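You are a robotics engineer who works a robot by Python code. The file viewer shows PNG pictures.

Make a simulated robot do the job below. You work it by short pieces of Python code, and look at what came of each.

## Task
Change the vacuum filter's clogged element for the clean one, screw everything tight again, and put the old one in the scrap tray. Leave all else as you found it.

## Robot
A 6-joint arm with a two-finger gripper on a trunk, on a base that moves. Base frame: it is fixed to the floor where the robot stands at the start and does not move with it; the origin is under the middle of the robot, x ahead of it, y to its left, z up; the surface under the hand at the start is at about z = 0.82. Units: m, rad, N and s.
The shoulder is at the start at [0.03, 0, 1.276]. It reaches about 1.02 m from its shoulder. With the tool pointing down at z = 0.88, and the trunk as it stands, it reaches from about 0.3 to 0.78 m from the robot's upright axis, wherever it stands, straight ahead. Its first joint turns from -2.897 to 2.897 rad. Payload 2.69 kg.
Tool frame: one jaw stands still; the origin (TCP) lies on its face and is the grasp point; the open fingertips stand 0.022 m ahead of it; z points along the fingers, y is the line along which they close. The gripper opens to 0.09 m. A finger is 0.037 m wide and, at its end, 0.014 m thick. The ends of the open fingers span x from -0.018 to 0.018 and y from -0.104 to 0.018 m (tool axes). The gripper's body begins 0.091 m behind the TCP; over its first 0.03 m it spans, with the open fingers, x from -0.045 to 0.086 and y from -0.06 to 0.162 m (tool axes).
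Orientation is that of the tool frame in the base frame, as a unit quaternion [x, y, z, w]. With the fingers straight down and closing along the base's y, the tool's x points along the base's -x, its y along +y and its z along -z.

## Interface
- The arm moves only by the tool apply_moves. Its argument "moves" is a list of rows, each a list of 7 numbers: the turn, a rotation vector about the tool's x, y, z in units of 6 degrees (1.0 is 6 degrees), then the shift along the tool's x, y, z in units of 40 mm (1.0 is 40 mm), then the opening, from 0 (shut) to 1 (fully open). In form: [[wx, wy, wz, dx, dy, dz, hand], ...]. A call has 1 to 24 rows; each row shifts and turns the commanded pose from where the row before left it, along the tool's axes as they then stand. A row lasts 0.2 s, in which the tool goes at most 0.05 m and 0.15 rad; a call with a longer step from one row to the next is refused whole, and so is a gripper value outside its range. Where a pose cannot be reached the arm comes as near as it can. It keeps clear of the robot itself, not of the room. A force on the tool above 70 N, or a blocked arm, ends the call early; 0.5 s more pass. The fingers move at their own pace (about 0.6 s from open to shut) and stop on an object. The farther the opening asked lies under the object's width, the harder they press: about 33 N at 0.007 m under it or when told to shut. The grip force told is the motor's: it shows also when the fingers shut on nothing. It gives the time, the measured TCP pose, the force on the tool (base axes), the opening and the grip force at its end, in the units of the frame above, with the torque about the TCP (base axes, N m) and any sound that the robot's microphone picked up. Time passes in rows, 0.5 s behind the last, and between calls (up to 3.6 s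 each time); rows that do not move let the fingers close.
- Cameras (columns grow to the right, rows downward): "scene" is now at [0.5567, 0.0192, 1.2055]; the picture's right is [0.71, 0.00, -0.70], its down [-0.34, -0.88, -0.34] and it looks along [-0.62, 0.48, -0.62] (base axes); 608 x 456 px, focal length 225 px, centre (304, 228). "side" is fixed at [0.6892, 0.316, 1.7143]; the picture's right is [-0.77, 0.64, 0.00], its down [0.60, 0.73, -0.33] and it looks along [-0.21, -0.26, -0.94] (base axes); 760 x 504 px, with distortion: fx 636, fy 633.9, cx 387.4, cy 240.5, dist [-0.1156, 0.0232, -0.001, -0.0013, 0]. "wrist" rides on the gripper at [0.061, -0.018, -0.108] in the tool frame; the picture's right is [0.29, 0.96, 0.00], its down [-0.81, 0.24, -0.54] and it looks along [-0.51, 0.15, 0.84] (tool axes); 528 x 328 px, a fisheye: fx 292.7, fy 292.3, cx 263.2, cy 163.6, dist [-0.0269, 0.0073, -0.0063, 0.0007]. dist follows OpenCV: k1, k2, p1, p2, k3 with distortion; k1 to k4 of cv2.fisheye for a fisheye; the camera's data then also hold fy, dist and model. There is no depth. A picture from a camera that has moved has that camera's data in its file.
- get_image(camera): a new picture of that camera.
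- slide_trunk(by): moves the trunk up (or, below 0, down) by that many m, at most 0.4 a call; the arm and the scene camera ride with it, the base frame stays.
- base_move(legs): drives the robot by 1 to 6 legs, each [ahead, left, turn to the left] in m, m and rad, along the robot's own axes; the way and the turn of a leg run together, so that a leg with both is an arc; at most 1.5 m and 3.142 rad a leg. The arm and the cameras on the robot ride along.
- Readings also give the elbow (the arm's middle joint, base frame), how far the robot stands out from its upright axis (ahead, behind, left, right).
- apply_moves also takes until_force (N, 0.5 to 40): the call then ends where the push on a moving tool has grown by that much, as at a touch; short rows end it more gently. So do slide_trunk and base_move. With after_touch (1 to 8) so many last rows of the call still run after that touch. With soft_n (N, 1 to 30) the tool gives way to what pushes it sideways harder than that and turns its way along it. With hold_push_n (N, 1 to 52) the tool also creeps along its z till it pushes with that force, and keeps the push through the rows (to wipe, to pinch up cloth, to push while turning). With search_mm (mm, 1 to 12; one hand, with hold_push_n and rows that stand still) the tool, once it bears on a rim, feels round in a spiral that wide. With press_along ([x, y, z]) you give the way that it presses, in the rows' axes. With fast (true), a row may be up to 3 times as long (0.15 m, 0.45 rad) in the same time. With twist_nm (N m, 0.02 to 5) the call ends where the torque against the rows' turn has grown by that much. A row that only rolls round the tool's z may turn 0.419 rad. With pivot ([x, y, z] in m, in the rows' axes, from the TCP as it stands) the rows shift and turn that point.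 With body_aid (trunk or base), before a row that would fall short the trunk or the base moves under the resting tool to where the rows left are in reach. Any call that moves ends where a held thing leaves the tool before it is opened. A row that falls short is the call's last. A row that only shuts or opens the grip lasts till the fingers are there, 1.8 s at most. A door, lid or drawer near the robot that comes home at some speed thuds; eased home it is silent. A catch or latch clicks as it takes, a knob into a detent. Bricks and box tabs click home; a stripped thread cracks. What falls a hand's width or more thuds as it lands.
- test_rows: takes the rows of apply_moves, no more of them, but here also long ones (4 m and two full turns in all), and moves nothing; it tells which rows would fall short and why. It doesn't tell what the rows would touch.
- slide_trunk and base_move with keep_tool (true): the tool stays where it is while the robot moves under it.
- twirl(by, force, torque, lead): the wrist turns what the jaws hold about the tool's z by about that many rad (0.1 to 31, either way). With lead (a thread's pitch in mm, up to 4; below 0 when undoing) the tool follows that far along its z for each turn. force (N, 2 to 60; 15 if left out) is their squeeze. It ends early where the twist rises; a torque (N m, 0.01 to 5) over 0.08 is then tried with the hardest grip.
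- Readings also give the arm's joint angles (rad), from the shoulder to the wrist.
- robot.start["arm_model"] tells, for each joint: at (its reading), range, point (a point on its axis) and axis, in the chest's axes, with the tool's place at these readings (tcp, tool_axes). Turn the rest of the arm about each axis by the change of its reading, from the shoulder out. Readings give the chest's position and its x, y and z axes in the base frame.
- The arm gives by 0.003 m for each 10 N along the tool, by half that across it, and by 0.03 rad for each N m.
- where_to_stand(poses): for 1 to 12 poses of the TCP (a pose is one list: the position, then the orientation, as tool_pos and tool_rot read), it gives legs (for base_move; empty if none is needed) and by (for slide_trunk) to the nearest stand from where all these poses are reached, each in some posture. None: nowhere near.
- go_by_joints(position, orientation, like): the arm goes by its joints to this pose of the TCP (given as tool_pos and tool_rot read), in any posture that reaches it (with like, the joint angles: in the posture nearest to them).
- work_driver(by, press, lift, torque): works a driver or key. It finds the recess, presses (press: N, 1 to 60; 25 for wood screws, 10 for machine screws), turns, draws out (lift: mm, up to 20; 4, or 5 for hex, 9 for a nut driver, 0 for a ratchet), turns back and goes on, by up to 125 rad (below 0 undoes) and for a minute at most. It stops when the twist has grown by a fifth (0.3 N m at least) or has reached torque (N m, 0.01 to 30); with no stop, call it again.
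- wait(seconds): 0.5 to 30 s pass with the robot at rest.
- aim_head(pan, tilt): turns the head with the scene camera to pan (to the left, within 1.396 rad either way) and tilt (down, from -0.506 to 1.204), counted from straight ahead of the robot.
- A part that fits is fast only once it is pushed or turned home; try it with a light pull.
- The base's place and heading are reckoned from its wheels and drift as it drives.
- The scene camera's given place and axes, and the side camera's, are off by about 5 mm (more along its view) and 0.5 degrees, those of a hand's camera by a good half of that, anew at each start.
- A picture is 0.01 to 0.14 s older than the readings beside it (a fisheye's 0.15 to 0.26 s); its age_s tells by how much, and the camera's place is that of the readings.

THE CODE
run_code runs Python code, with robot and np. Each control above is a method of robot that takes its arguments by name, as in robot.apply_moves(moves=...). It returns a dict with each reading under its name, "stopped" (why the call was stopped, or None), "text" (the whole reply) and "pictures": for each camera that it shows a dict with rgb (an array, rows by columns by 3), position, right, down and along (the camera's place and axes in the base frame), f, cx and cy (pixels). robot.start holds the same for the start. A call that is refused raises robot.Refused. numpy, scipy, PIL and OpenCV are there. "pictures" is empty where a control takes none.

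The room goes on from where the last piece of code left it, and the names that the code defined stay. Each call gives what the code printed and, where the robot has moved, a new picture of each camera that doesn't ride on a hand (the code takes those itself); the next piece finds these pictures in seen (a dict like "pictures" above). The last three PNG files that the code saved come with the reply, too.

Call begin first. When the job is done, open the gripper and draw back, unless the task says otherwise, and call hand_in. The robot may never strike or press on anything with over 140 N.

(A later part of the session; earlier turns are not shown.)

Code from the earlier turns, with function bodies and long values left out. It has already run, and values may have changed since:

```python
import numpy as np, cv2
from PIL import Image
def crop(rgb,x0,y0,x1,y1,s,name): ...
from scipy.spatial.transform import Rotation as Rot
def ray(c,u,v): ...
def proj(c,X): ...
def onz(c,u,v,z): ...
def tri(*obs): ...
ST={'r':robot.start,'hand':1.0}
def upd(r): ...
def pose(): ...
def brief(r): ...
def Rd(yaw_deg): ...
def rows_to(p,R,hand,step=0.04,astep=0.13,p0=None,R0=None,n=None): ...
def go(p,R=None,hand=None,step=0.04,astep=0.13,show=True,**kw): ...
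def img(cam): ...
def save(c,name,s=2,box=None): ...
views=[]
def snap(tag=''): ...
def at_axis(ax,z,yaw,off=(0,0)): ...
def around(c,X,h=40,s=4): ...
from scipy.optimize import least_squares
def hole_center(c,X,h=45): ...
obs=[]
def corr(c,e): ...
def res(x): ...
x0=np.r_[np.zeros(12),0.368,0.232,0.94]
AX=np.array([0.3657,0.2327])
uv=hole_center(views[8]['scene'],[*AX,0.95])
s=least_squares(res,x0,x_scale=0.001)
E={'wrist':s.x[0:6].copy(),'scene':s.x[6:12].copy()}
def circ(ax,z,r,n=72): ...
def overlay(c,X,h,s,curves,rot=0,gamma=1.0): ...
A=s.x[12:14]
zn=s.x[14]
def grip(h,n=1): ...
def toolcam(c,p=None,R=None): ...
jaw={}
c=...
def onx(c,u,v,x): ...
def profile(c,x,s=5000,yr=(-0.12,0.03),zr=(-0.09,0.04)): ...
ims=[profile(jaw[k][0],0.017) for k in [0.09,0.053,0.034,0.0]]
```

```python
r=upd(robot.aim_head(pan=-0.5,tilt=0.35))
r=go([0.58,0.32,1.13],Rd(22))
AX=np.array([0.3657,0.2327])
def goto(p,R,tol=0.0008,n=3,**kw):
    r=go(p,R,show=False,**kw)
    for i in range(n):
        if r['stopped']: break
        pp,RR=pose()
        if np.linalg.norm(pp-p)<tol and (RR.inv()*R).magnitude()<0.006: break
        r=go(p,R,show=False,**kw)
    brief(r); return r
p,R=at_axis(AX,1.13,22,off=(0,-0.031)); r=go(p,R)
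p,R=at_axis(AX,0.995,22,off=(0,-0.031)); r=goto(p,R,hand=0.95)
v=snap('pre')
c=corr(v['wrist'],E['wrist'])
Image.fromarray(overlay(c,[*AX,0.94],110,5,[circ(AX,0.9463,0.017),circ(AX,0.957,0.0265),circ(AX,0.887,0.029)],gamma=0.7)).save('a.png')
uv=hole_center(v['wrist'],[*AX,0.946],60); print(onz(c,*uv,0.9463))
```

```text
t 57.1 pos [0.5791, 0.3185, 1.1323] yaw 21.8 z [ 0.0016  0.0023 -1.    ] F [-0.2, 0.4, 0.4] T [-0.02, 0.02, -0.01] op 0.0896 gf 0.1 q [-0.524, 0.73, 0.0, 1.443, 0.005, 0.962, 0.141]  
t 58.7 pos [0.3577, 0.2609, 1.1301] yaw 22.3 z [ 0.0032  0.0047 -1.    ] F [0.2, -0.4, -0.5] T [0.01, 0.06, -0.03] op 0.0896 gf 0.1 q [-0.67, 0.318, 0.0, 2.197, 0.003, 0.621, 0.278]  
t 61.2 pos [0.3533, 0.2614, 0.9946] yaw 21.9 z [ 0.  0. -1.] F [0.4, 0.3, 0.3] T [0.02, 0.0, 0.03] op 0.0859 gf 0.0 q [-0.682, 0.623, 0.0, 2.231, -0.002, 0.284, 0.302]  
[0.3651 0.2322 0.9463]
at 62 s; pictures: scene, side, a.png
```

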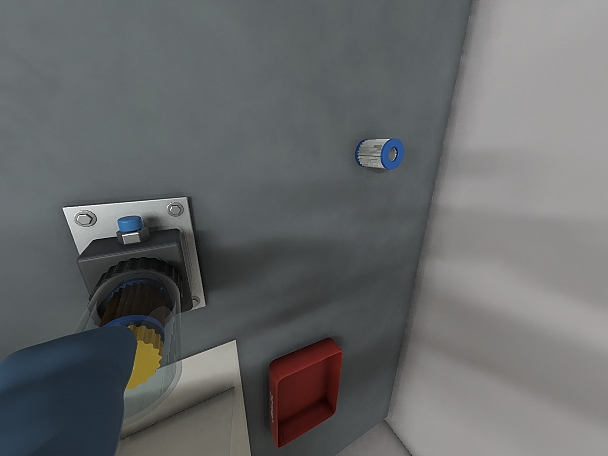

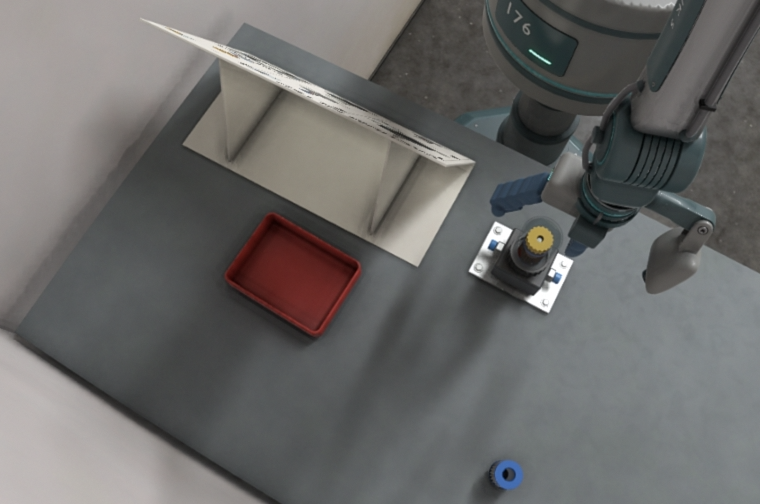

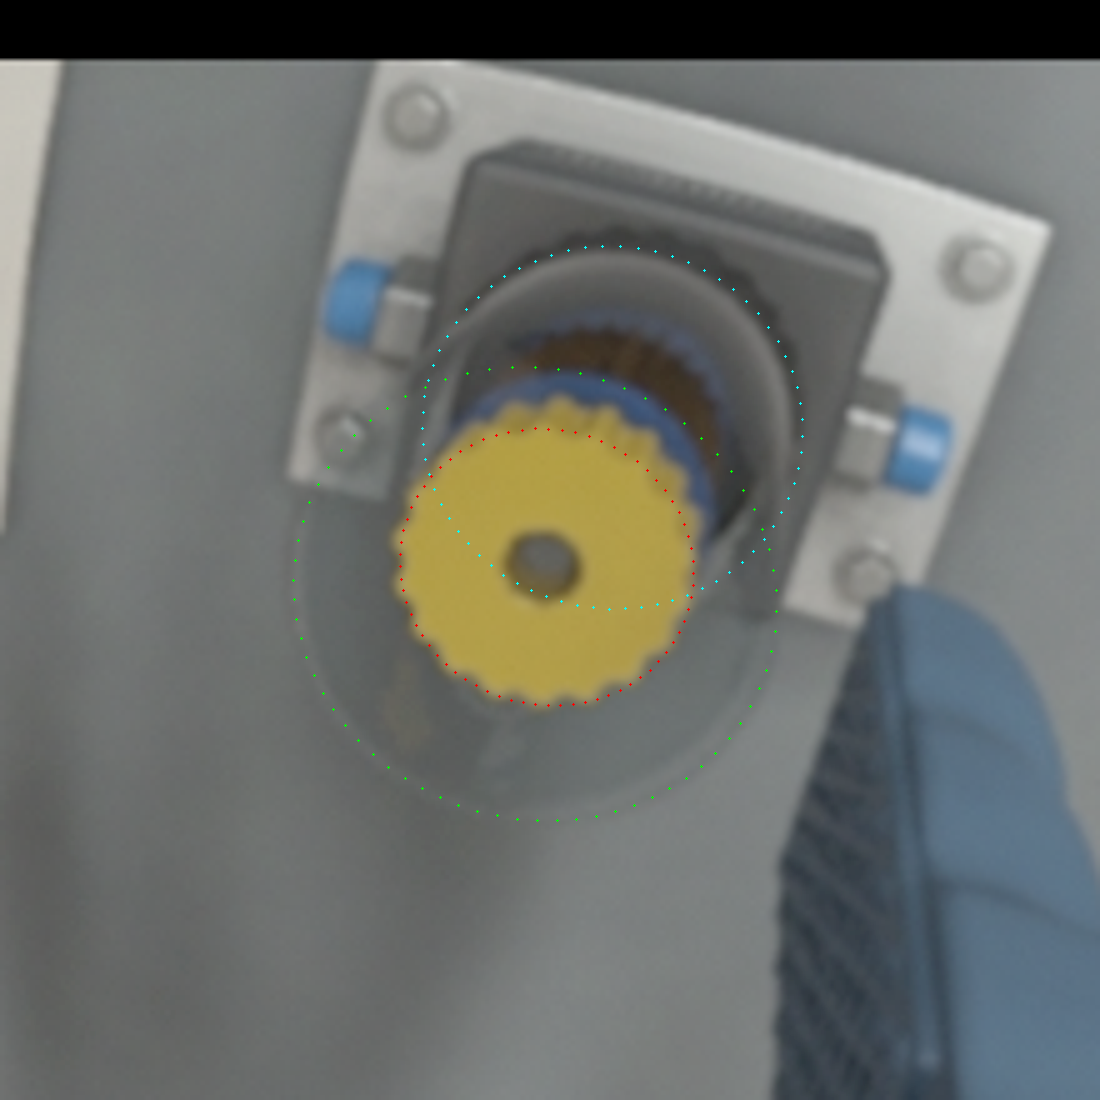

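```python
p,R=at_axis(AX,1.22,22,off=(0,-0.031)); r=go(p,R)
r=upd(robot.slide_trunk(by=-0.2,until_force=15)); print(r['text'])
p,R=at_axis(AX,0.995,22,off=(0,-0.031)); r=goto(p,R,hand=0.95)
v=snap('pre2')
c=corr(v['wrist'],E['wrist'])
uv=hole_center(v['wrist'],[*AX,0.946],60); print(onz(c,*uv,0.9463))
```

```text
t 63.4 pos [0.3538, 0.2637, 1.2218] yaw 21.8 z [ 0.002   0.0004 -1.    ] F [0.4, 0.6, 0.2] T [-0.04, 0.04, 0.0] op 0.0859 gf 0.1 q [-0.684, 0.154, 0.0, 2.115, -0.002, 0.869, 0.302]  
clock: 76.3
tool_pos: [0.3521, 0.262, 1.0217]
tool_rot: [-0.189, 0.982, 0.0, 0.001]
contact_force: [0.8, 0.3, 0.3]
ft_torque: [-0.01, 0.01, 0.0]
opening: 0.0859
grasp_force: 0.0
joint angles: [-0.682, 0.157, 0.0, 2.117, 0.0, 0.866, 0.302]
elbow: [0.1117, 0.0673, 1.4701]
trunk travel left (down, up): [-0.145, 0.395]
robot x, y, heading: [0.0028, 0.0036, 0.001]
stands out: [0.415, 0.27, 0.391, 0.27]
chest position: [0.0011, -0.0002, 1.0782]
chest axes: [[1.0, 0.0, -0.0018], [0.0, 1.0, -0.0011], [0.0018, 0.0011, 1.0]]
head pan, tilt: [-0.499, 0.349]
t 78.5 pos [0.3535, 0.2617, 0.9952] yaw 22.4 z [ 0.0039  0.0008 -1.    ] F [-0.1, 0.0, -0.9] T [0.0, -0.01, 0.03] op 0.0859 gf 0.2 q [-0.681, 0.199, 0.0, 2.147, -0.003, 0.791, 0.293]  
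[0.3657 0.2324 0.9463]
at 79 s; pictures: scene, side
```

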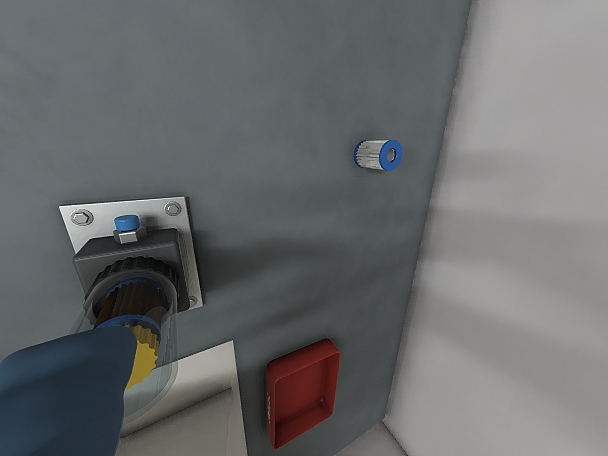

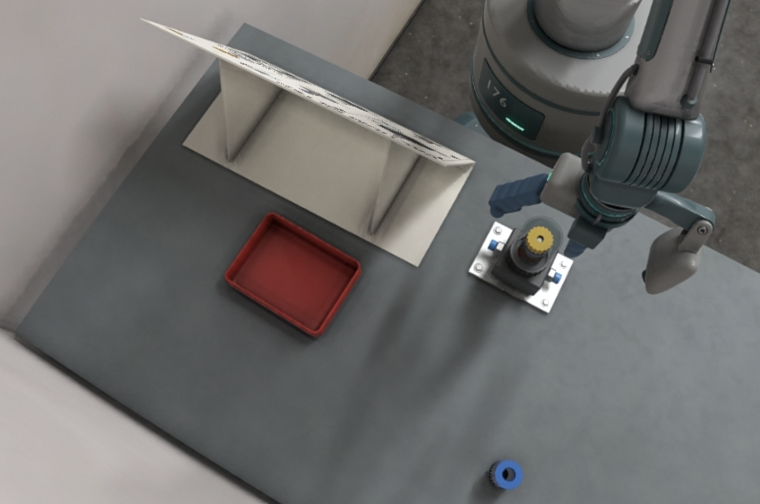

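```python
def Ft(r=None):
    r=r or ST['r']; R=Rot.from_quat(r['tool_rot'])
    return R.inv().apply(r['contact_force']),R.inv().apply(r['ft_torque'])
def rel(dx=0,dy=0,dz=0,wz=0,n=1,hand=None,hold=0,**kw):
    if hand is None: hand=ST['hand']
    ST['hand']=hand
    rows=[[0,0,float(np.degrees(wz)/6/n),dx/0.04/n,dy/0.04/n,dz/0.04/n,hand]]*n+[[0,0,0,0,0,0,hand]]*hold
    return upd(robot.apply_moves(moves=rows,**kw))
def axt(ax=None):
    ax=AX if ax is None else ax
    p,R=pose(); return R.inv().apply(np.array([ax[0],ax[1],p[2]])-p)
def st(tag=''):
    r=ST['r'];f,t=Ft(); R=Rot.from_quat(r['tool_rot']).as_matrix()
    print(tag,'z %.4f'%r['tool_pos'][2],'yaw %.1f'%np.degrees(np.arctan2(-R[0,1],R[1,1])),'ax_t(mm)',np.round(axt()[:2]*1000,1),'tilt',np.round(R[:2,2],3),'Ft',np.round(f,1),'Tt',np.round(t,2),'op',r['opening'],'gf',r['grasp_force'],r['stopped'] or '',*[l for l in r['text'].split('\n') if 'sound' in l.lower() or 'heard' in l.lower()])
p,R=at_axis(AX,0.92,22,off=(0,-0.031)); r=go(p,R,step=0.005,until_force=5); st('down')
if not r['stopped']:
    r=goto(p,R)
    for i in range(12):
        r=rel(dy=-0.001,hold=3); st('touch')
        if Ft()[0][1]>3: break
    print(r['text'])
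save(img('wrist'),'a.png')
```

```text
t 82.7 pos [0.3564, 0.261, 0.9204] yaw 21.8 z [ 0.  0. -1.] F [-0.4, 0.9, 0.2] T [-0.01, 0.01, -0.01] op 0.0859 gf 0.1 q [-0.679, 0.339, 0.0, 2.21, -0.005, 0.592, 0.302]  
down z 0.9204 yaw 21.8 ax_t(mm) [  1.9 -29.7] tilt [0. 0.] Ft [ 0.   1.  -0.2] Tt [0.01 0.01 0.01] op 0.0859 gf 0.1 
t 85.0 pos [0.3536, 0.2618, 0.9186] yaw 22.3 z [-0.0063  0.0008 -1.    ] F [0.6, -0.6, -0.2] T [-0.01, 0.01, 0.03] op 0.0859 gf 0.1 q [-0.677, 0.34, 0.0, 2.208, 0.009, 0.593, 0.279]  
touch z 0.9195 yaw 22.3 ax_t(mm) [  1.8 -28.1] tilt [-0.006  0.001] Ft [ 0.5 -0.4  0.8] Tt [-0.04  0.01 -0.01] op 0.0859 gf 0.0 
touch z 0.9192 yaw 22.3 ax_t(mm) [  2.  -27.6] tilt [-0.006  0.001] Ft [-0.  -0.4  0.1] Tt [-0.03  0.04 -0.  ] op 0.0859 gf 0.1 
touch z 0.9203 yaw 22.3 ax_t(mm) [  1.9 -27.7] tilt [-0.006  0.001] Ft [-0.3 -0.8 -0.8] Tt [-0.01  0.01 -0.02] op 0.0859 gf 0.1 
touch z 0.9200 yaw 22.3 ax_t(mm) [  2.2 -27.2] tilt [-0.004 -0.001] Ft [ 0.1  2.3 -1.4] Tt [ 0.1  -0.05  0.  ] op 0.0859 gf 0.0 
touch z 0.9200 yaw 22.3 ax_t(mm) [  2.3 -27.2] tilt [-0.004 -0.001] Ft [ 1.6  2.7 -1.2] Tt [ 0.12 -0.03  0.03] op 0.0859 gf 0.1 
touch z 0.9200 yaw 22.3 ax_t(mm) [  2.2 -27.1] tilt [-0.004 -0.001] Ft [ 1.4  6.3 -1.5] Tt [ 0.1  -0.01  0.  ] op 0.0859 gf 0.0 
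clock: 90.4
tool_pos: [0.3575, 0.2586, 0.92]
tool_rot: [-0.193, 0.981, 0.0, -0.002]
contact_force: [-3.7, 5.3, 1.5]
mean force: [-3.71, 5.06, 1.14]
ft_torque: [-0.09, -0.05, 0.0]
opening: 0.0859
grasp_force: 0.0
joint angles: [-0.667, 0.339, 0.0, 2.211, 0.005, 0.593, 0.272]
elbow: [0.1638, 0.1085, 1.4467]
joints allow a turn about the tool's z of: [2.618, -3.142]
trunk travel left (down, up): [-0.145, 0.395]
robot x, y, heading: [0.0028, 0.0036, 0.001]
stands out: [0.42, 0.27, 0.387, 0.27]
chest position: [0.0012, 0.0026, 1.0793]
chest axes: [[1.0, 0.0001, -0.0015], [-0.0001, 1.0, -0.0019], [0.0015, 0.0019, 1.0]]
head pan, tilt: [-0.499, 0.349]
at 90 s; pictures: scene, side, a.png
```

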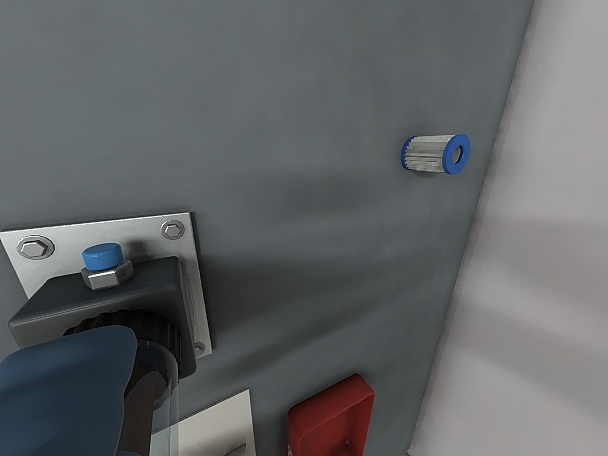

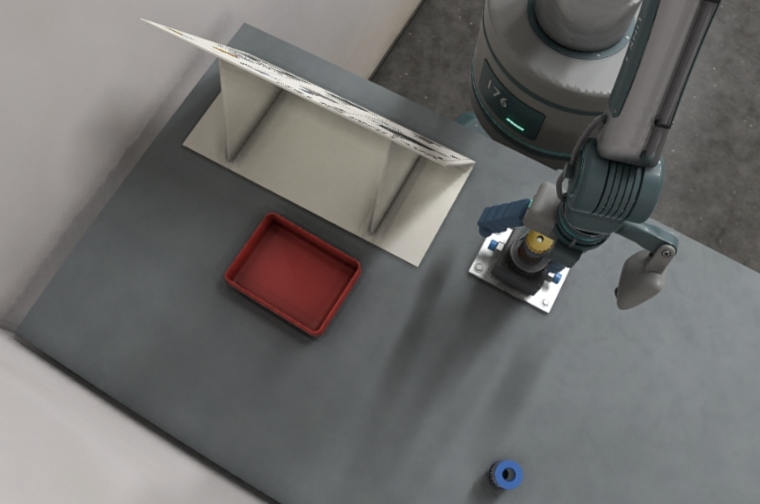

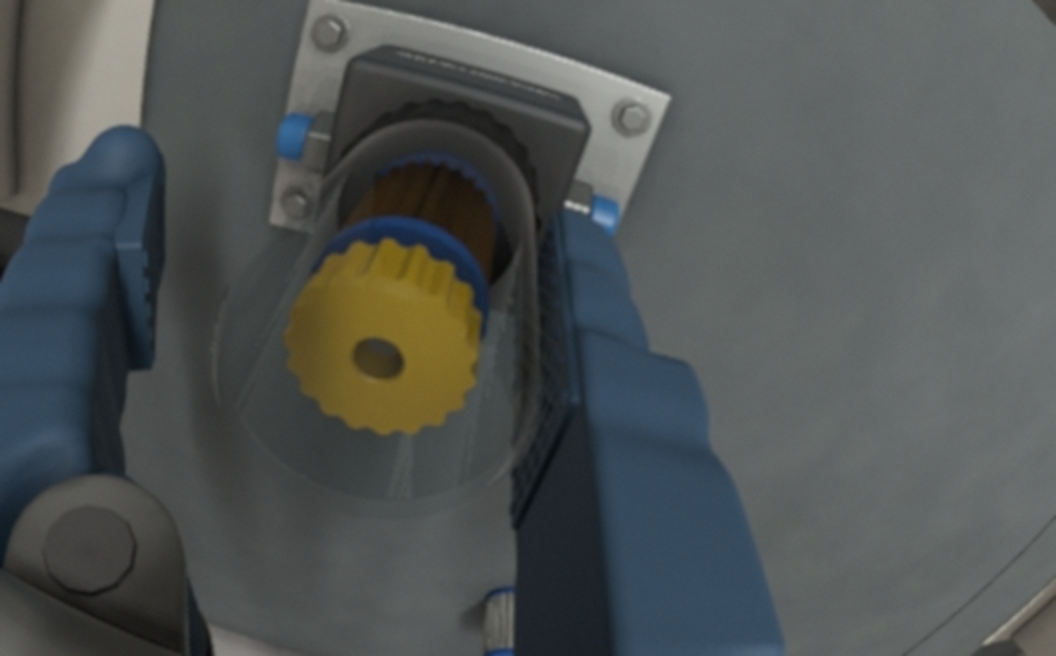

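```python
def nut_in_tool(z=0.9463,h=90):
    w=img('wrist'); c=corr(w,E['wrist']); uv=hole_center(w,[*AX,z],h); X=onz(c,*uv,z)
    p,R=pose(); return X,R.inv().apply(X-p)
print(nut_in_tool())
r=rel(dy=0.003,hold=2); st('back')
r=rel(dx=0.0018,hold=2); st('x')
print(nut_in_tool())
r=rel(dy=-0.0012,hold=2); st('y')
for w_ in [0.062,0.056,0.052,0.048]:
    r=rel(hand=w_/0.09,n=1,hold=3); st('close %.3f'%w_)
save(img('wrist'),'a.png')
```

```text
(array([0.3666, 0.2328, 0.9463]), array([ 0.0015, -0.0273, -0.0263]))
back z 0.9202 yaw 22.3 ax_t(mm) [  0.4 -28.6] tilt [-0.006 -0.001] Ft [-0.1  0.6  0.6] Tt [0.04 0.02 0.01] op 0.0859 gf 0.0 
x z 0.9203 yaw 22.3 ax_t(mm) [ -0.2 -29.5] tilt [-0.006 -0.001] Ft [-0.8 -0.9 -0.9] Tt [-0.01 -0.01 -0.01] op 0.0859 gf 0.1 
(array([0.3667, 0.2339, 0.9463]), array([-0.0014, -0.0287, -0.026 ]))
y z 0.9195 yaw 22.4 ax_t(mm) [ -0.3 -26.5] tilt [-0.006 -0.001] Ft [0.3 0.8 0.1] Tt [0.02 0.01 0.02] op 0.0859 gf 0.0 
close 0.062 z 0.9193 yaw 22.4 ax_t(mm) [ -0.8 -26.4] tilt [-0.006 -0.001] Ft [-1.2  2.1 -0.5] Tt [ 0.    0.   -0.03] op 0.0618 gf 0.0 
close 0.056 z 0.9209 yaw 22.4 ax_t(mm) [ -1.2 -27.9] tilt [-0.007 -0.004] Ft [ 0.3 -2.1 -1.1] Tt [ 0.02 -0.04 -0.02] op 0.06 gf 19.0 
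close 0.052 z 0.9209 yaw 22.4 ax_t(mm) [ -1.1 -27.8] tilt [-0.007 -0.004] Ft [ 0.9 -2.4  0.1] Tt [ 0.   -0.05  0.03] op 0.0599 gf 31.6 
close 0.048 z 0.9209 yaw 22.4 ax_t(mm) [ -1.1 -27.8] tilt [-0.007 -0.004] Ft [ 0.4 -3.5 -0.5] Tt [-0.06 -0.07  0.03] op 0.0599 gf 31.0
at 97 s; pictures: scene, side, a.png
```

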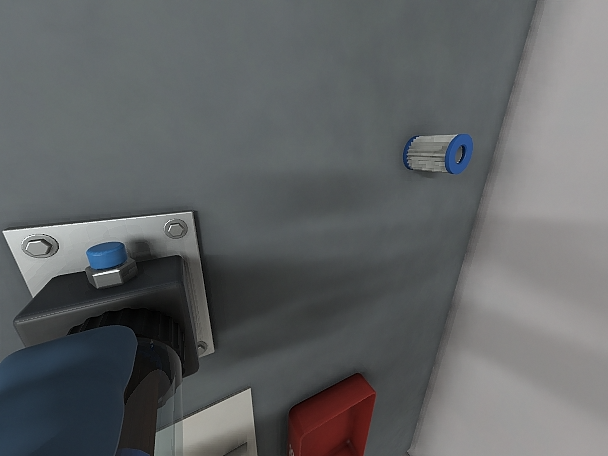

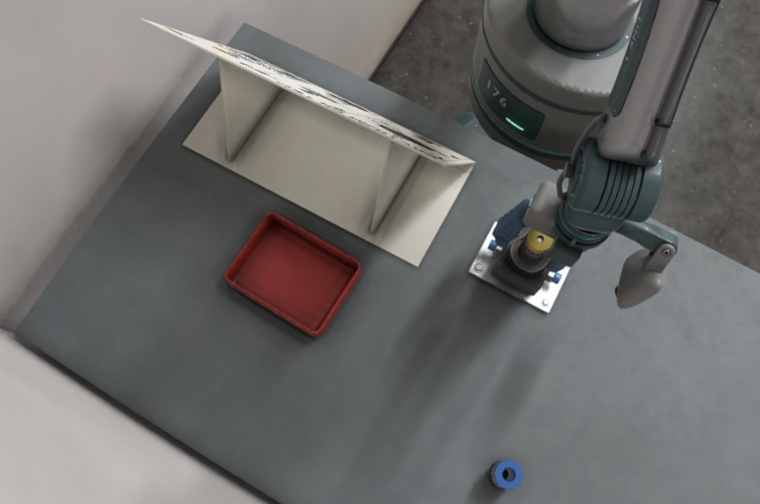

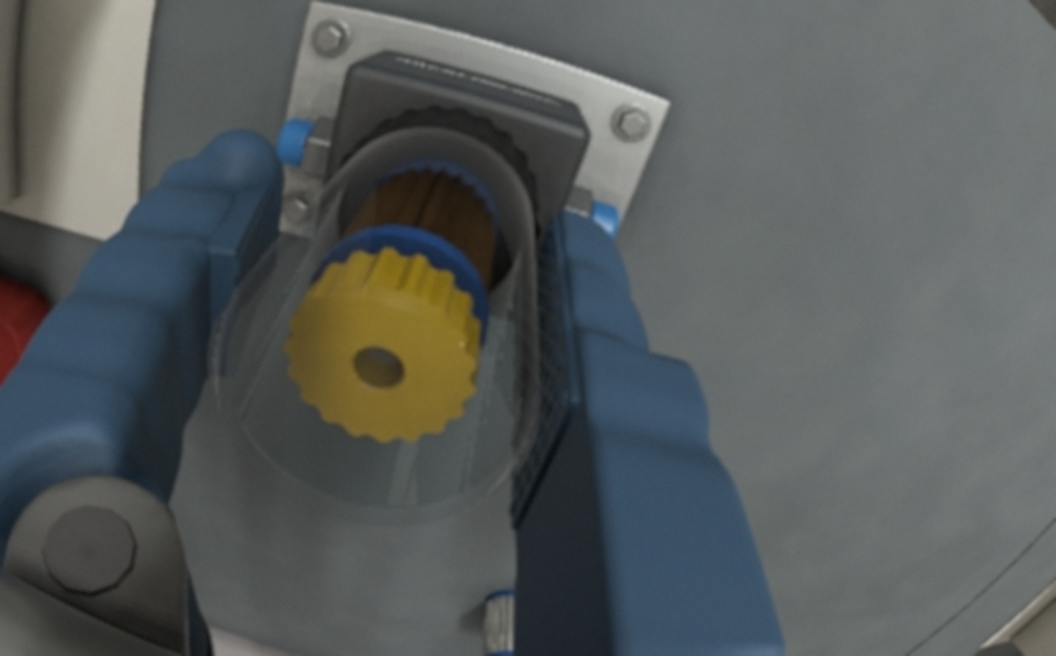

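```python
def turn(deg,piv,dz=0.0,step=6.0,hold=0,hand=None,**kw):
    # deg>0: anticlockwise from above; dz>0: up
    if hand is None: hand=ST['hand']
    ST['hand']=hand
    n=int(np.ceil(abs(deg)/step))
    rows=[[0,0,-deg/6/n,0,0,-dz/0.04/n,hand]]*n+[[0,0,0,0,0,0,hand]]*hold
    for i in range(0,len(rows),24):
        r=upd(robot.apply_moves(moves=rows[i:i+24],pivot=[float(piv[0]),float(piv[1]),0.0],**kw))
        if r['stopped']: break
    return r
def tq(piv):
    f,t=Ft(); return round(float(t[2]-(piv[0]*f[1]-piv[1]*f[0])),3)
PB=(-0.0005,-0.0272)
rel(hand=0.0,hold=1)
for i in range(8):
    r=turn(3,PB,step=1.5); st('T=%.2f'%tq(PB))
    if r['stopped'] or abs(tq(PB))>2.0 or np.linalg.norm(Ft()[0])>25: break
save(img('wrist'),'a.png')
```

```text
T=0.36 z 0.9201 yaw 24.2 ax_t(mm) [ -0.9 -27.3] tilt [-0.004 -0.001] Ft [-0.4 -2.2 -0.9] Tt [-0.01 -0.05  0.35] op 0.0599 gf 31.2 
T=0.36 z 0.9193 yaw 27.5 ax_t(mm) [ -0.3 -27.1] tilt [-0.004 -0.001] Ft [ 0.3 -5.7  0.5] Tt [-0.01 -0.03  0.37] op 0.0599 gf 31.3 
T=0.29 z 0.9200 yaw 30.6 ax_t(mm) [  0.5 -27.3] tilt [-0.003 -0.003] Ft [-2.1 -3.2 -1.4] Tt [-0.03  0.04  0.23] op 0.0599 gf 31.5 
T=0.27 z 0.9190 yaw 33.8 ax_t(mm) [ -1.2 -25.9] tilt [-0.003 -0.003] Ft [-1.5 -2.8 -0.4] Tt [-0.    0.02  0.23] op 0.0599 gf 31.5 
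T=0.21 z 0.9201 yaw 37.0 ax_t(mm) [ -2.  -27.7] tilt [-0.003 -0.003] Ft [-1.3 -5.5 -0.8] Tt [-0.01 -0.04  0.18] op 0.0599 gf 31.5 
T=0.20 z 0.9202 yaw 39.6 ax_t(mm) [ -1.3 -27.2] tilt [-0.002 -0.005] Ft [-0.1 -6.  -0.7] Tt [ 0.01 -0.01  0.2 ] op 0.0599 gf 31.4 
T=0.12 z 0.9187 yaw 42.9 ax_t(mm) [ -0.8 -27. ] tilt [-0.003 -0.003] Ft [-0.2 -6.3  0.3] Tt [-0.03  0.02  0.12] op 0.0599 gf 31.3 
T=0.10 z 0.9197 yaw 46.1 ax_t(mm) [ -2.3 -27.3] tilt [-0.005 -0.004] Ft [ 0.4 -1.5 -1.1] Tt [-0.03 -0.04  0.11] op 0.0599 gf 31.4
at 103 s; pictures: scene, side, a.png
```

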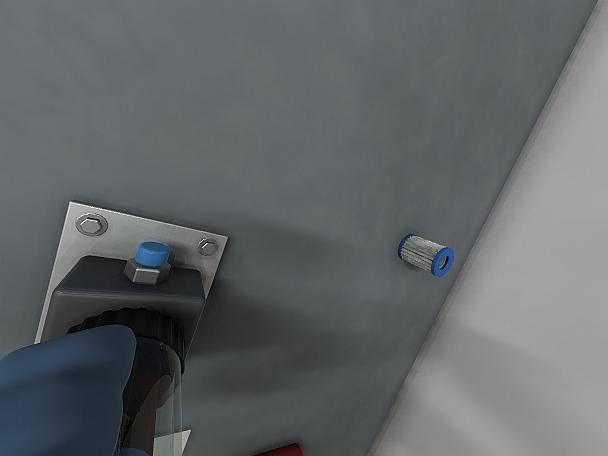

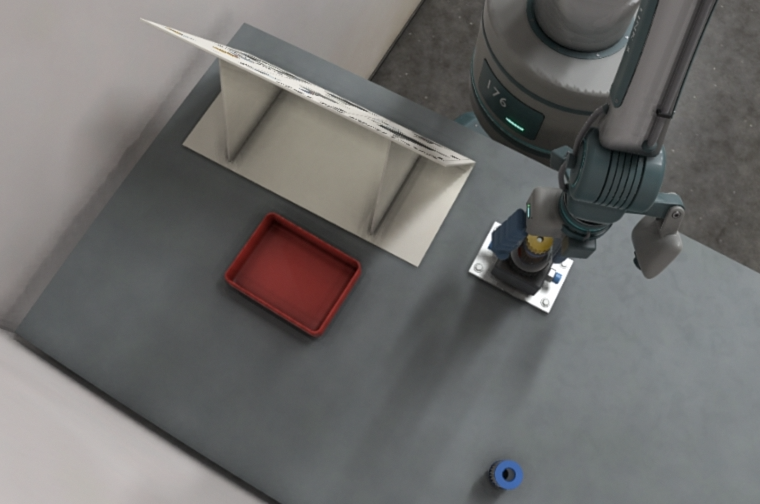

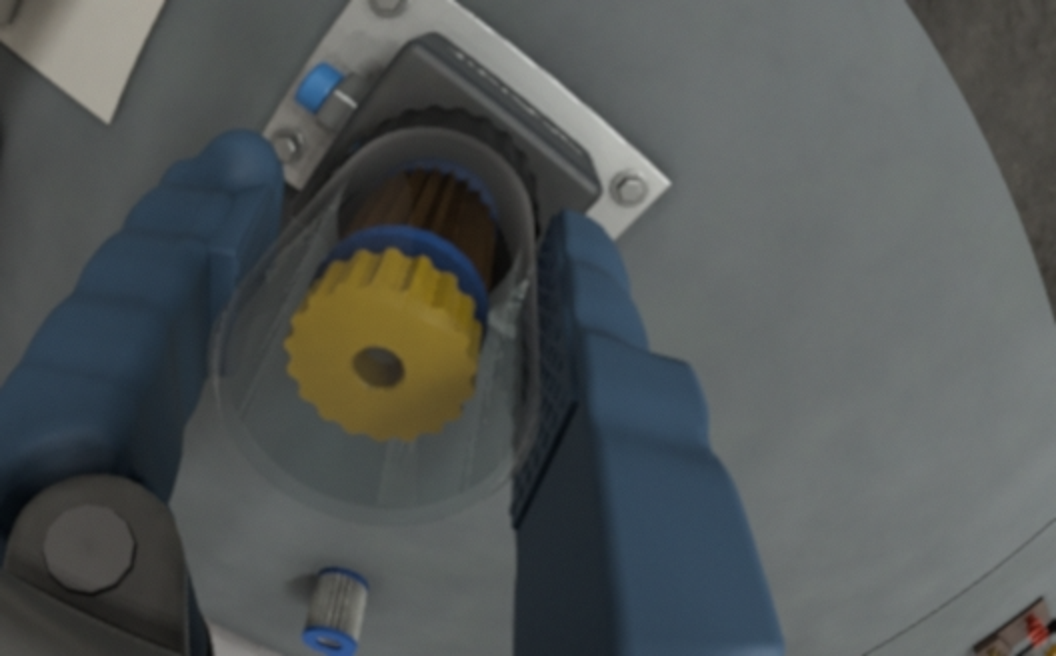

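```python
def Fm(r=None):
    r=r or ST['r']; R=Rot.from_quat(r['tool_rot'])
    return R.inv().apply(r.get('mean force',r['contact_force']))
def yaw():
    R=pose()[1].as_matrix(); return float(np.degrees(np.arctan2(-R[0,1],R[1,1])))
LOG={'ang':24.0,'dz':0.0}
def undo_stroke(piv,to=110,pitch=0.0025,pull=3.5,seg=30,maxup=0.004):
    up=0
    while to-yaw()>5:
        d=min(seg,to-yaw()); f=Fm()
        ex=float(np.clip((pull-f[2])*0.0002,-0.001,0.0007))
        dz=pitch*d/360+ex; up+=ex
        # side relief
        cx,cy=np.clip(f[:2]*0.0001,-0.0006,0.0006)*(np.abs(f[:2])>2.5)
        if cx or cy: rel(dx=float(cx),dy=float(cy))
        r=turn(d,piv,dz=dz,hold=3); LOG['ang']+=d; LOG['dz']+=dz
        st('a=%.0f dz=%.1f T=%.2f Fm=%s'%(LOG['ang'],LOG['dz']*1000,tq(piv),np.round(Fm(),1)))
        if r['stopped'] or np.linalg.norm(Fm())>20 or abs(tq(piv))>0.8: return 'stop'
        if up>maxup: return 'free?'
    return 'end'
print(undo_stroke(PB))
save(img('wrist'),'a.png')
```

```text
a=54 dz=0.9 T=0.00 Fm=[ 3.5 -6.5  3.1] z 0.9199 yaw 75.6 ax_t(mm) [ -0.4 -26.3] tilt [-0.001 -0.006] Ft [ 4.2 -6.5  3.4] Tt [ 0.02 -0.05  0.12] op 0.0599 gf 31.5 
a=84 dz=1.2 T=0.08 Fm=[ 2.4 -4.7  2.7] z 0.9188 yaw 106.0 ax_t(mm) [ -0.9 -27.1] tilt [-0.001 -0.004] Ft [ 2.3 -4.8  2.4] Tt [-0.02  0.24  0.14] op 0.0599 gf 31.4 
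end
at 107 s; pictures: scene, side, a.png
```

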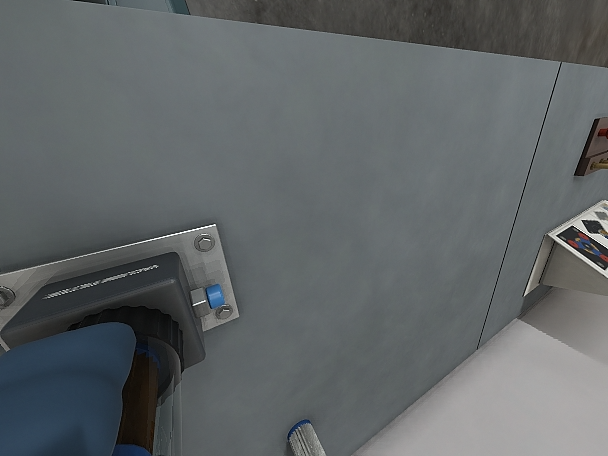

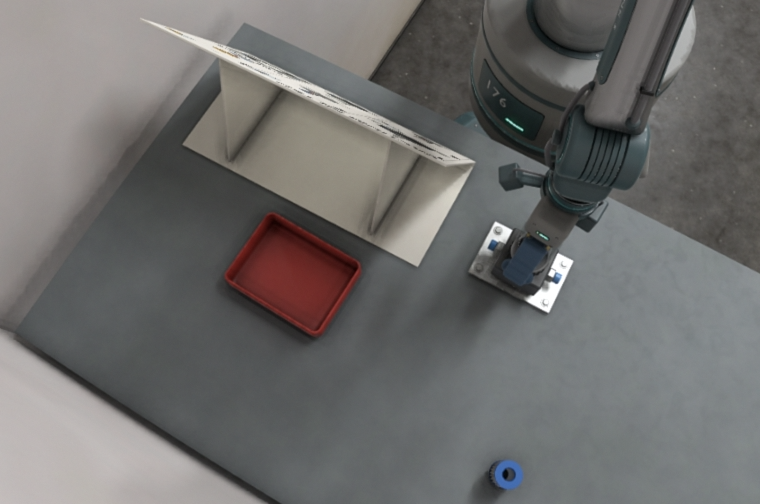

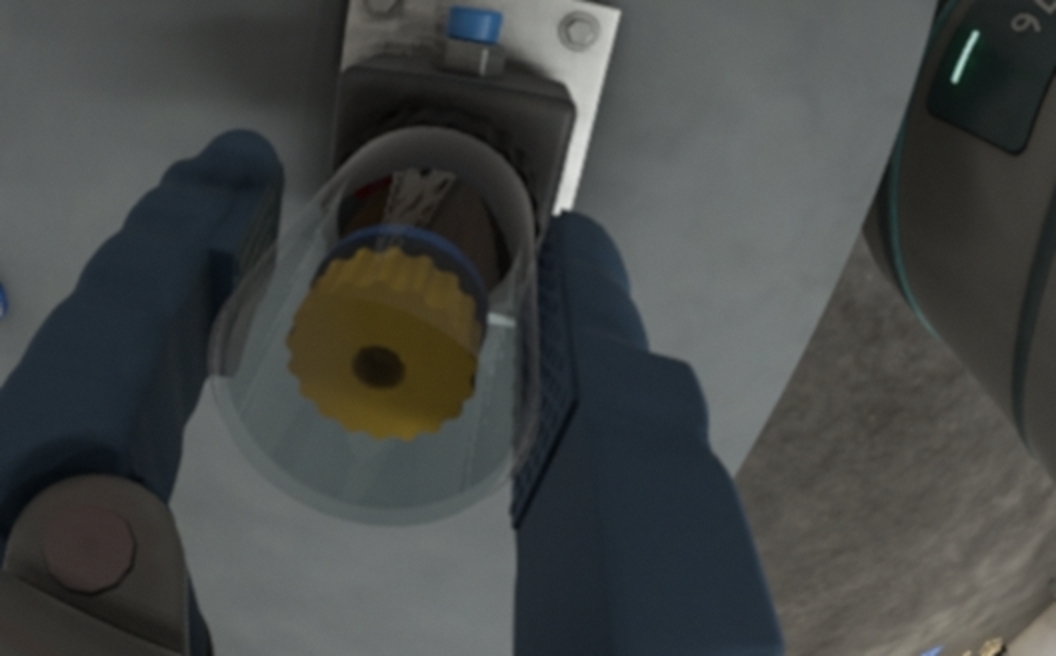

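```python
def relieve(n=3,fz=None,k=0.00015):
    for i in range(n):
        f=Fm(); d=np.clip(f*k,-0.001,0.001)*(np.abs(f)>1.5)
        if fz is None: d[2]=0
        else: d[2]=np.clip((f[2]-fz)*0.0002,-0.001,0.001)*(abs(f[2]-fz)>1.2)
        if not d.any(): break
        rel(dx=float(d[0]),dy=float(d[1]),dz=float(d[2]),hold=3)
def regrip(piv,to,wopen,wsoft,wfull=0.0,clear=0.003,dz=0.0):
    relieve(fz=0)
    rel(hand=wopen/0.09,hold=1)
    rel(dy=clear)
    r=turn(to-yaw(),(piv[0],piv[1]-clear),dz=dz,step=7.5)
    if r['stopped']: st('STOP'); return False
    rel(dy=-clear,hold=2)
    rel(hand=wsoft/0.09,hold=3); st('soft')
    relieve()
    rel(hand=wfull/0.09,hold=3); relieve(); st('grip')
    return True
PB=(-0.0003,-0.0268)
regrip(PB,-70,0.078,0.057)
print(undo_stroke(PB))
save(img('wrist'),'a.png')
```

```text
soft z 0.9197 yaw -69.9 ax_t(mm) [  0.9 -27.7] tilt [-0.003 -0.   ] Ft [-1.8  3.5 -1.5] Tt [-0.07  0.06 -0.05] op 0.0598 gf 13.3 
grip z 0.9197 yaw -70.0 ax_t(mm) [  0.9 -27.6] tilt [0. 0.] Ft [-1.4 -1.4 -2.1] Tt [-0.11  0.01 -0.04] op 0.0592 gf 30.4 
a=114 dz=2.1 T=-0.00 Fm=[-2.8  0.3  0.2] z 0.9204 yaw -39.6 ax_t(mm) [  0.4 -26.7] tilt [0. 0.] Ft [-3.3  0.5 -0.8] Tt [-0.26 -0.   -0.09] op 0.0592 gf 30.4 
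a=144 dz=3.0 T=0.01 Fm=[-3.9 -1.9  3.1] z 0.9207 yaw -10.0 ax_t(mm) [  1.6 -27.3] tilt [ 0.002 -0.   ] Ft [-4.4 -1.9  2.7] Tt [-0.04 -0.24 -0.11] op 0.0592 gf 30.8 
a=174 dz=3.3 T=-0.04 Fm=[-1.9  1.   6. ] z 0.9211 yaw 20.4 ax_t(mm) [  1.1 -25.9] tilt [0. 0.] Ft [-2.   2.   6.9] Tt [-0.03 -0.34 -0.09] op 0.0592 gf 30.5 
a=204 dz=3.0 T=0.02 Fm=[-5.3  3.6  3.5] z 0.9210 yaw 50.3 ax_t(mm) [ -0.  -26.5] tilt [-0.003  0.001] Ft [-5.   4.5  4.1] Tt [ 0.   -0.26 -0.11] op 0.0592 gf 30.6 
a=234 dz=3.2 T=-0.01 Fm=[-4.8  2.4  3. ] z 0.9216 yaw 80.2 ax_t(mm) [  1.6 -26.4] tilt [-0.003  0.   ] Ft [-4.7  2.3  3.2] Tt [ 0.05 -0.03 -0.14] op 0.0592 gf 30.2 
a=264 dz=3.5 T=0.01 Fm=[-3.5  2.8  2.5] z 0.9219 yaw 109.8 ax_t(mm) [  1.  -25.7] tilt [-0.002  0.001] Ft [-3.9  3.2  1.7] Tt [ 0.13 -0.05 -0.1 ] op 0.0592 gf 30.3 
end
at 136 s; pictures: scene, side, a.png
```

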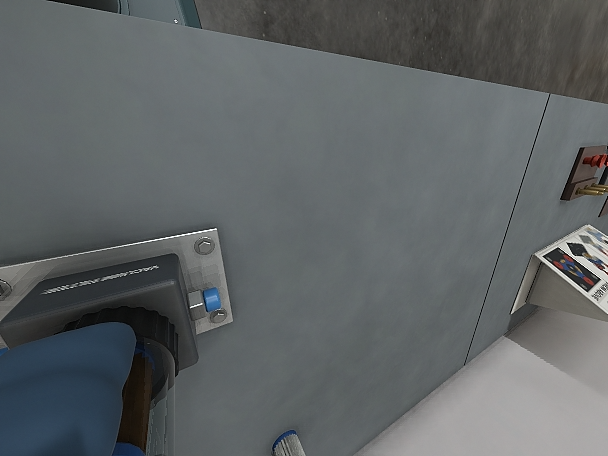

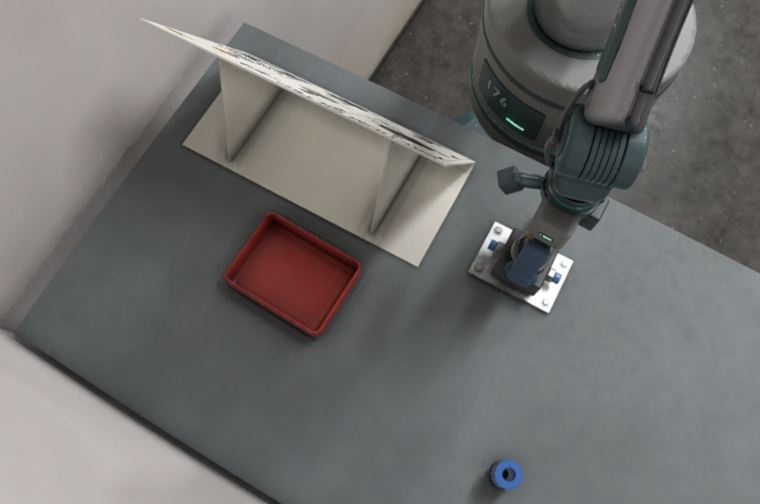

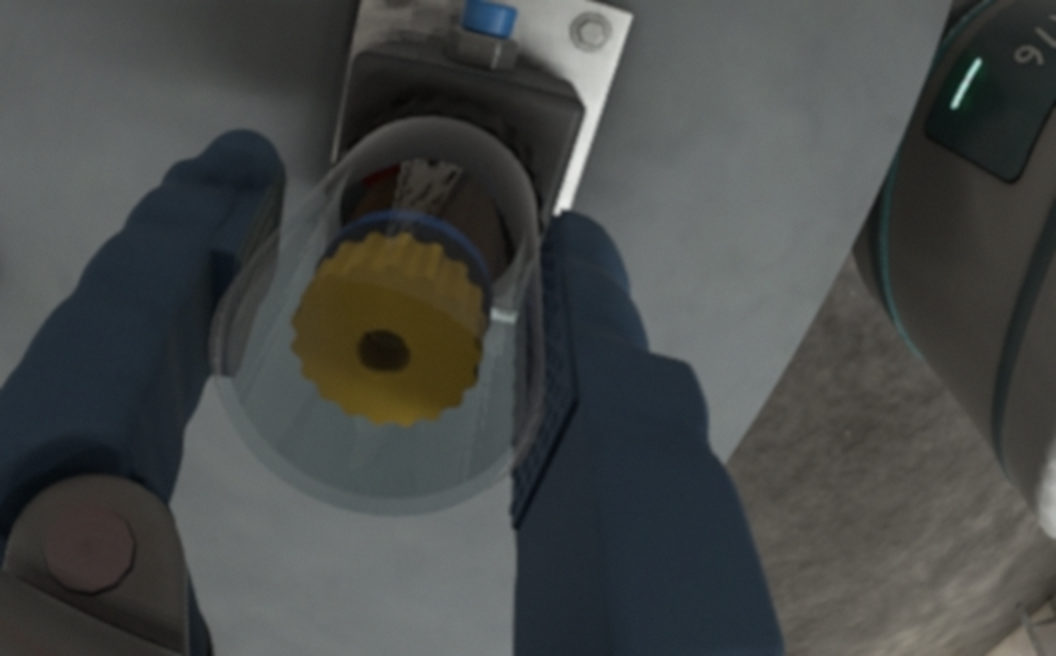

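```python
PB=(0.0005,-0.0268)
for k in range(2):
    if not regrip(PB,-70,0.078,0.057): break
    s_=undo_stroke(PB,pitch=0.003); print(s_)
    if s_!='end' or Fm()[2]<1.5: break
save(img('wrist'),'a.png')
```

```text
soft z 0.9230 yaw -69.8 ax_t(mm) [ -1.1 -27.4] tilt [-0.001 -0.002] Ft [ 2.1 -0.9 -0. ] Tt [-0.05  0.04  0.04] op 0.06 gf 12.7 
grip z 0.9237 yaw -69.8 ax_t(mm) [ -0.5 -27.4] tilt [ 0.002 -0.001] Ft [-2.   2.8 -1.6] Tt [-0.07 -0.02  0.  ] op 0.0594 gf 30.7 
a=294 dz=4.4 T=-0.02 Fm=[-0.7 -0.4 -0.1] z 0.9228 yaw -40.0 ax_t(mm) [ -0.6 -26. ] tilt [0. 0.] Ft [-1.6 -0.9  0.4] Tt [-0.07  0.01 -0.06] op 0.0594 gf 30.1 
a=324 dz=5.4 T=0.05 Fm=[-0.6 -4.7  5. ] z 0.9238 yaw -9.9 ax_t(mm) [ -0.  -27.1] tilt [0. 0.] Ft [-0.9 -4.7  4.8] Tt [-0.1  -0.29  0.02] op 0.0594 gf 30.3 
a=354 dz=5.3 T=0.04 Fm=[ 0.5 -4.8  6.9] z 0.9229 yaw 20.1 ax_t(mm) [ -0.4 -25.3] tilt [-0.     0.002] Ft [ 0.5 -3.8  7.4] Tt [-0.01 -0.28  0.05] op 0.0594 gf 30.1 
a=384 dz=4.9 T=0.02 Fm=[ 2.4 -5.7  3.5] z 0.9233 yaw 50.2 ax_t(mm) [ -0.3 -27.5] tilt [-0.001  0.002] Ft [ 3.2 -6.2  4.8] Tt [ 0.01 -0.05  0.1 ] op 0.0594 gf 30.0 
a=414 dz=5.2 T=-0.00 Fm=[ 2.5 -2.1  3.9] z 0.9239 yaw 80.1 ax_t(mm) [  0.3 -26.9] tilt [-0.002 -0.001] Ft [ 2.4 -2.5  3.5] Tt [ 0.03 -0.06  0.06] op 0.0594 gf 29.9 
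a=444 dz=5.3 T=0.00 Fm=[ 1.9 -2.   4.1] z 0.9241 yaw 110.0 ax_t(mm) [ -0.4 -27. ] tilt [-0.003 -0.   ] Ft [ 2.5 -1.7  5.5] Tt [-0.02 -0.02  0.07] op 0.0594 gf 30.0 
end
soft z 0.9246 yaw -69.9 ax_t(mm) [  2.5 -28.3] tilt [-0.002  0.004] Ft [ 2.   1.8 -0.8] Tt [-0.26  0.02 -0.02] op 0.0593 gf 11.9 
grip z 0.9246 yaw -69.8 ax_t(mm) [  2.4 -28.1] tilt [-0.002  0.004] Ft [ 1.9 -2.4 -1.9] Tt [-0.05  0.05 -0.04] op 0.0593 gf 30.5 
a=474 dz=6.3 T=-0.02 Fm=[ 0.5  2.5 -0.8] z 0.9243 yaw -39.9 ax_t(mm) [  3.6 -27.9] tilt [-0.003  0.003] Ft [ 1.1  1.9 -1.6] Tt [-0.04  0.02  0.01] op 0.0588 gf 30.1 
a=504 dz=7.2 T=-0.01 Fm=[-0.9  2.9 -0.1] z 0.9258 yaw -9.8 ax_t(mm) [  3.5 -28.2] tilt [-0.002  0.002] Ft [-1.3  3.9  0.5] Tt [-0.07 -0.03 -0.04] op 0.0588 gf 30.5 
a=534 dz=8.2 T=0.05 Fm=[-3.4  6.1  3.4] z 0.9253 yaw 20.3 ax_t(mm) [  2.9 -25.8] tilt [-0.002 -0.   ] Ft [-4.   6.8  3.7] Tt [-0.04 -0.04 -0.05] op 0.0588 gf 30.3 
a=564 dz=8.5 T=0.01 Fm=[-5.5  3.1  5.6] z 0.9253 yaw 50.4 ax_t(mm) [  3.9 -25.8] tilt [-0.002 -0.001] Ft [-5.   4.4  4.9] Tt [-0.01 -0.04 -0.12] op 0.0588 gf 30.6 
a=594 dz=8.3 T=-0.02 Fm=[-3.9  2.8  1.9] z 0.9259 yaw 80.3 ax_t(mm) [  3.1 -26.3] tilt [0. 0.] Ft [-2.5  1.9  1.4] Tt [ 0.06 -0.1  -0.09] op 0.0588 gf 30.3 
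a=623 dz=8.9 T=0.03 Fm=[-7.4  2.5  5.6] z 0.9255 yaw 110.6 ax_t(mm) [  2.3 -24.9] tilt [-0.001 -0.002] Ft [-6.7  2.5  5.5] Tt [ 0.14  0.01 -0.15] op 0.0588 gf 30.3 
end
at 192 s; pictures: scene, side, a.png
```

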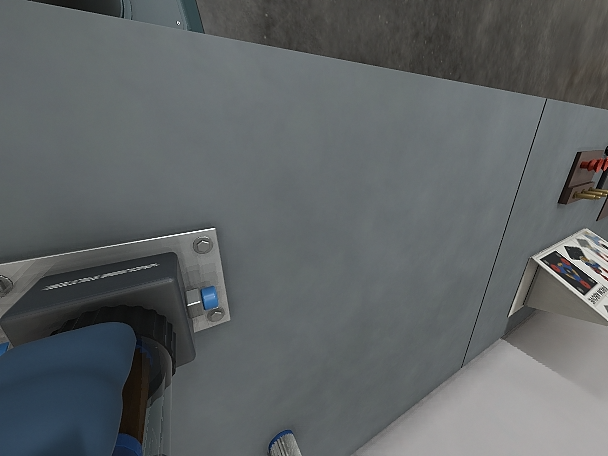

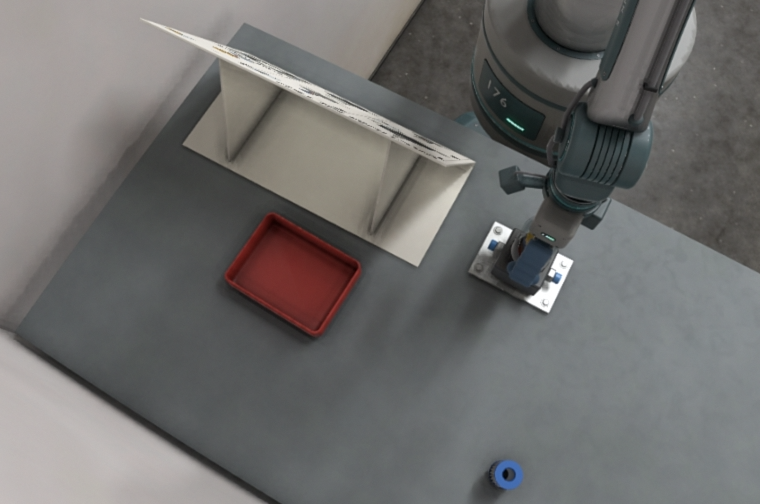

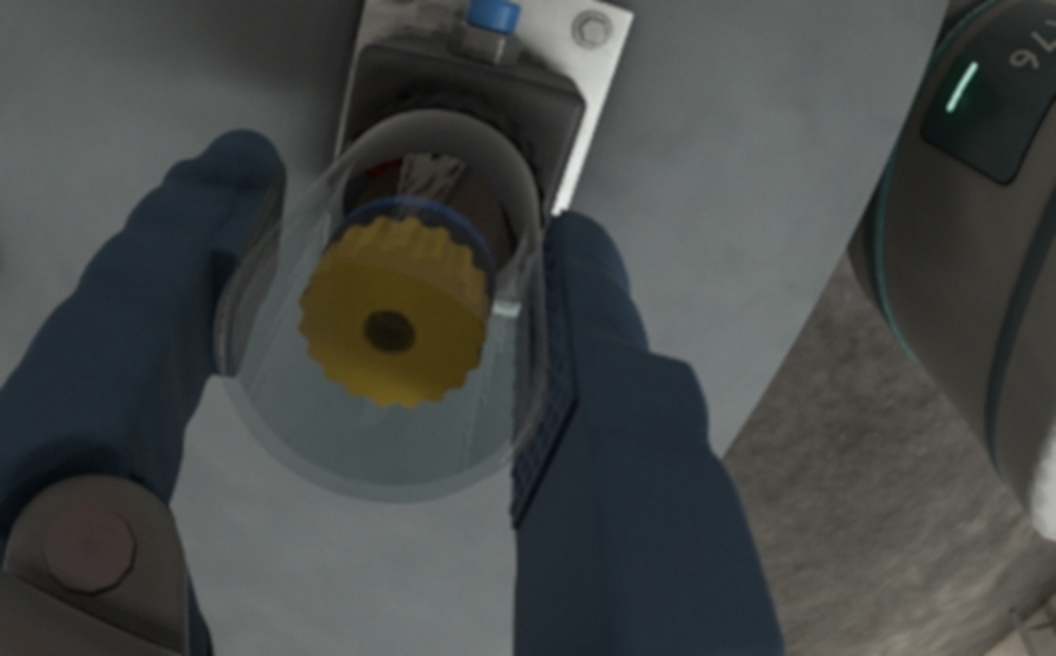

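```python
def shift_base(d,hold=0,n=1):
    R=pose()[1]; t=R.inv().apply(d); return rel(dx=float(t[0]),dy=float(t[1]),dz=float(t[2]),hold=hold,n=n)
def regrip(piv,to,wopen,wsoft,wfull=0.0,clear=0.003,z=None,ax=None):
    ax=AX if ax is None else ax
    relieve(fz=0)
    rel(hand=wopen/0.09,hold=1)
    rel(dy=clear)
    pv=np.array([piv[0],piv[1]-clear,0]); cs=[];zs=[]
    tot=to-yaw()
    for i in range(5):
        r=turn(tot/5,pv,step=7.5)
        if r['stopped']: st('STOP'); return False
        p,R=pose(); cs.append(p+R.apply(pv)); zs.append(R.apply([0,0,1]))
    c_=np.mean(cs,0); zz=np.mean(zs,0)
    d=np.array([ax[0]-c_[0],ax[1]-c_[1],0 if z is None else z-c_[2]])
    print('recentre',np.round(d*1000,1),'tilt',zz[:2])
    shift_base(d)
    if np.linalg.norm(zz[:2])>0.003:
        w=pose()[1].inv().apply(np.cross(zz,[0,0,-1]))/np.radians(6)
        upd(robot.apply_moves(moves=[[float(w[0]),float(w[1]),0,0,0,0,ST['hand']]]))
    rel(dy=-clear,hold=2)
    rel(hand=wsoft/0.09,hold=3); st('soft')
    relieve()
    rel(hand=wfull/0.09,hold=3); relieve(); st('grip')
    return True
PB=(0.0,-0.027)
for k in range(2):
    if not regrip(PB,-70,0.078,0.057): break
    s_=undo_stroke(PB,pitch=0.003); print(s_)
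    if s_!='end' or Fm()[2]<1.5: break
save(img('wrist'),'a.png')
```

```text
recentre [ 0.5 -2.5  0. ] tilt [-0.0079 -0.0019]
soft z 0.9247 yaw -70.0 ax_t(mm) [  1.3 -28. ] tilt [0.001 0.002] Ft [-1.5 -1.3 -1.3] Tt [ 0.04 -0.01 -0.03] op 0.0595 gf 12.6 
grip z 0.9247 yaw -70.0 ax_t(mm) [  1.2 -27.7] tilt [-0.     0.003] Ft [ 1.3 -0.5 -0.5] Tt [-0.05  0.05 -0.01] op 0.0588 gf 31.0 
a=653 dz=9.8 T=0.05 Fm=[-3.4 -2.3  0. ] z 0.9264 yaw -39.8 ax_t(mm) [  0.8 -27.6] tilt [0.003 0.001] Ft [-4.4 -2.1 -0.2] Tt [-0.06  0.   -0.07] op 0.0588 gf 30.9 
a=683 dz=10.7 T=0.01 Fm=[-0.7  2.3  3.1] z 0.9266 yaw -9.6 ax_t(mm) [  1.6 -27.1] tilt [0.002 0.002] Ft [-2.   2.4  3.6] Tt [-0.06  0.25 -0.04] op 0.0588 gf 30.1 
a=713 dz=11.0 T=0.03 Fm=[-6.4  0.9  4.5] z 0.9266 yaw 20.6 ax_t(mm) [  2.3 -26.7] tilt [-0.002  0.002] Ft [-8.   0.4  6.1] Tt [-0.05  0.32 -0.19] op 0.0588 gf 31.0 
a=743 dz=11.1 T=-0.01 Fm=[-1.7  2.3  4. ] z 0.9269 yaw 50.1 ax_t(mm) [  1.7 -26.8] tilt [-0.003  0.001] Ft [-2.6  2.   3.6] Tt [-0.31 -0.04 -0.08] op 0.0588 gf 30.3 
a=773 dz=11.2 T=0.03 Fm=[-5.7  1.1  3.8] z 0.9264 yaw 80.3 ax_t(mm) [  1.2 -26.2] tilt [-0.002 -0.001] Ft [-5.8  1.2  3.2] Tt [-0.26 -0.05 -0.13] op 0.0588 gf 30.2 
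a=803 dz=11.4 T=0.00 Fm=[-6.1  1.9  0.8] z 0.9266 yaw 110.0 ax_t(mm) [  2.  -26.6] tilt [-0.003 -0.   ] Ft [-6.1  1.5  1.8] Tt [-0.22 -0.06 -0.16] op 0.0588 gf 30.4 
end
at 221 s; pictures: scene, side, a.png
```

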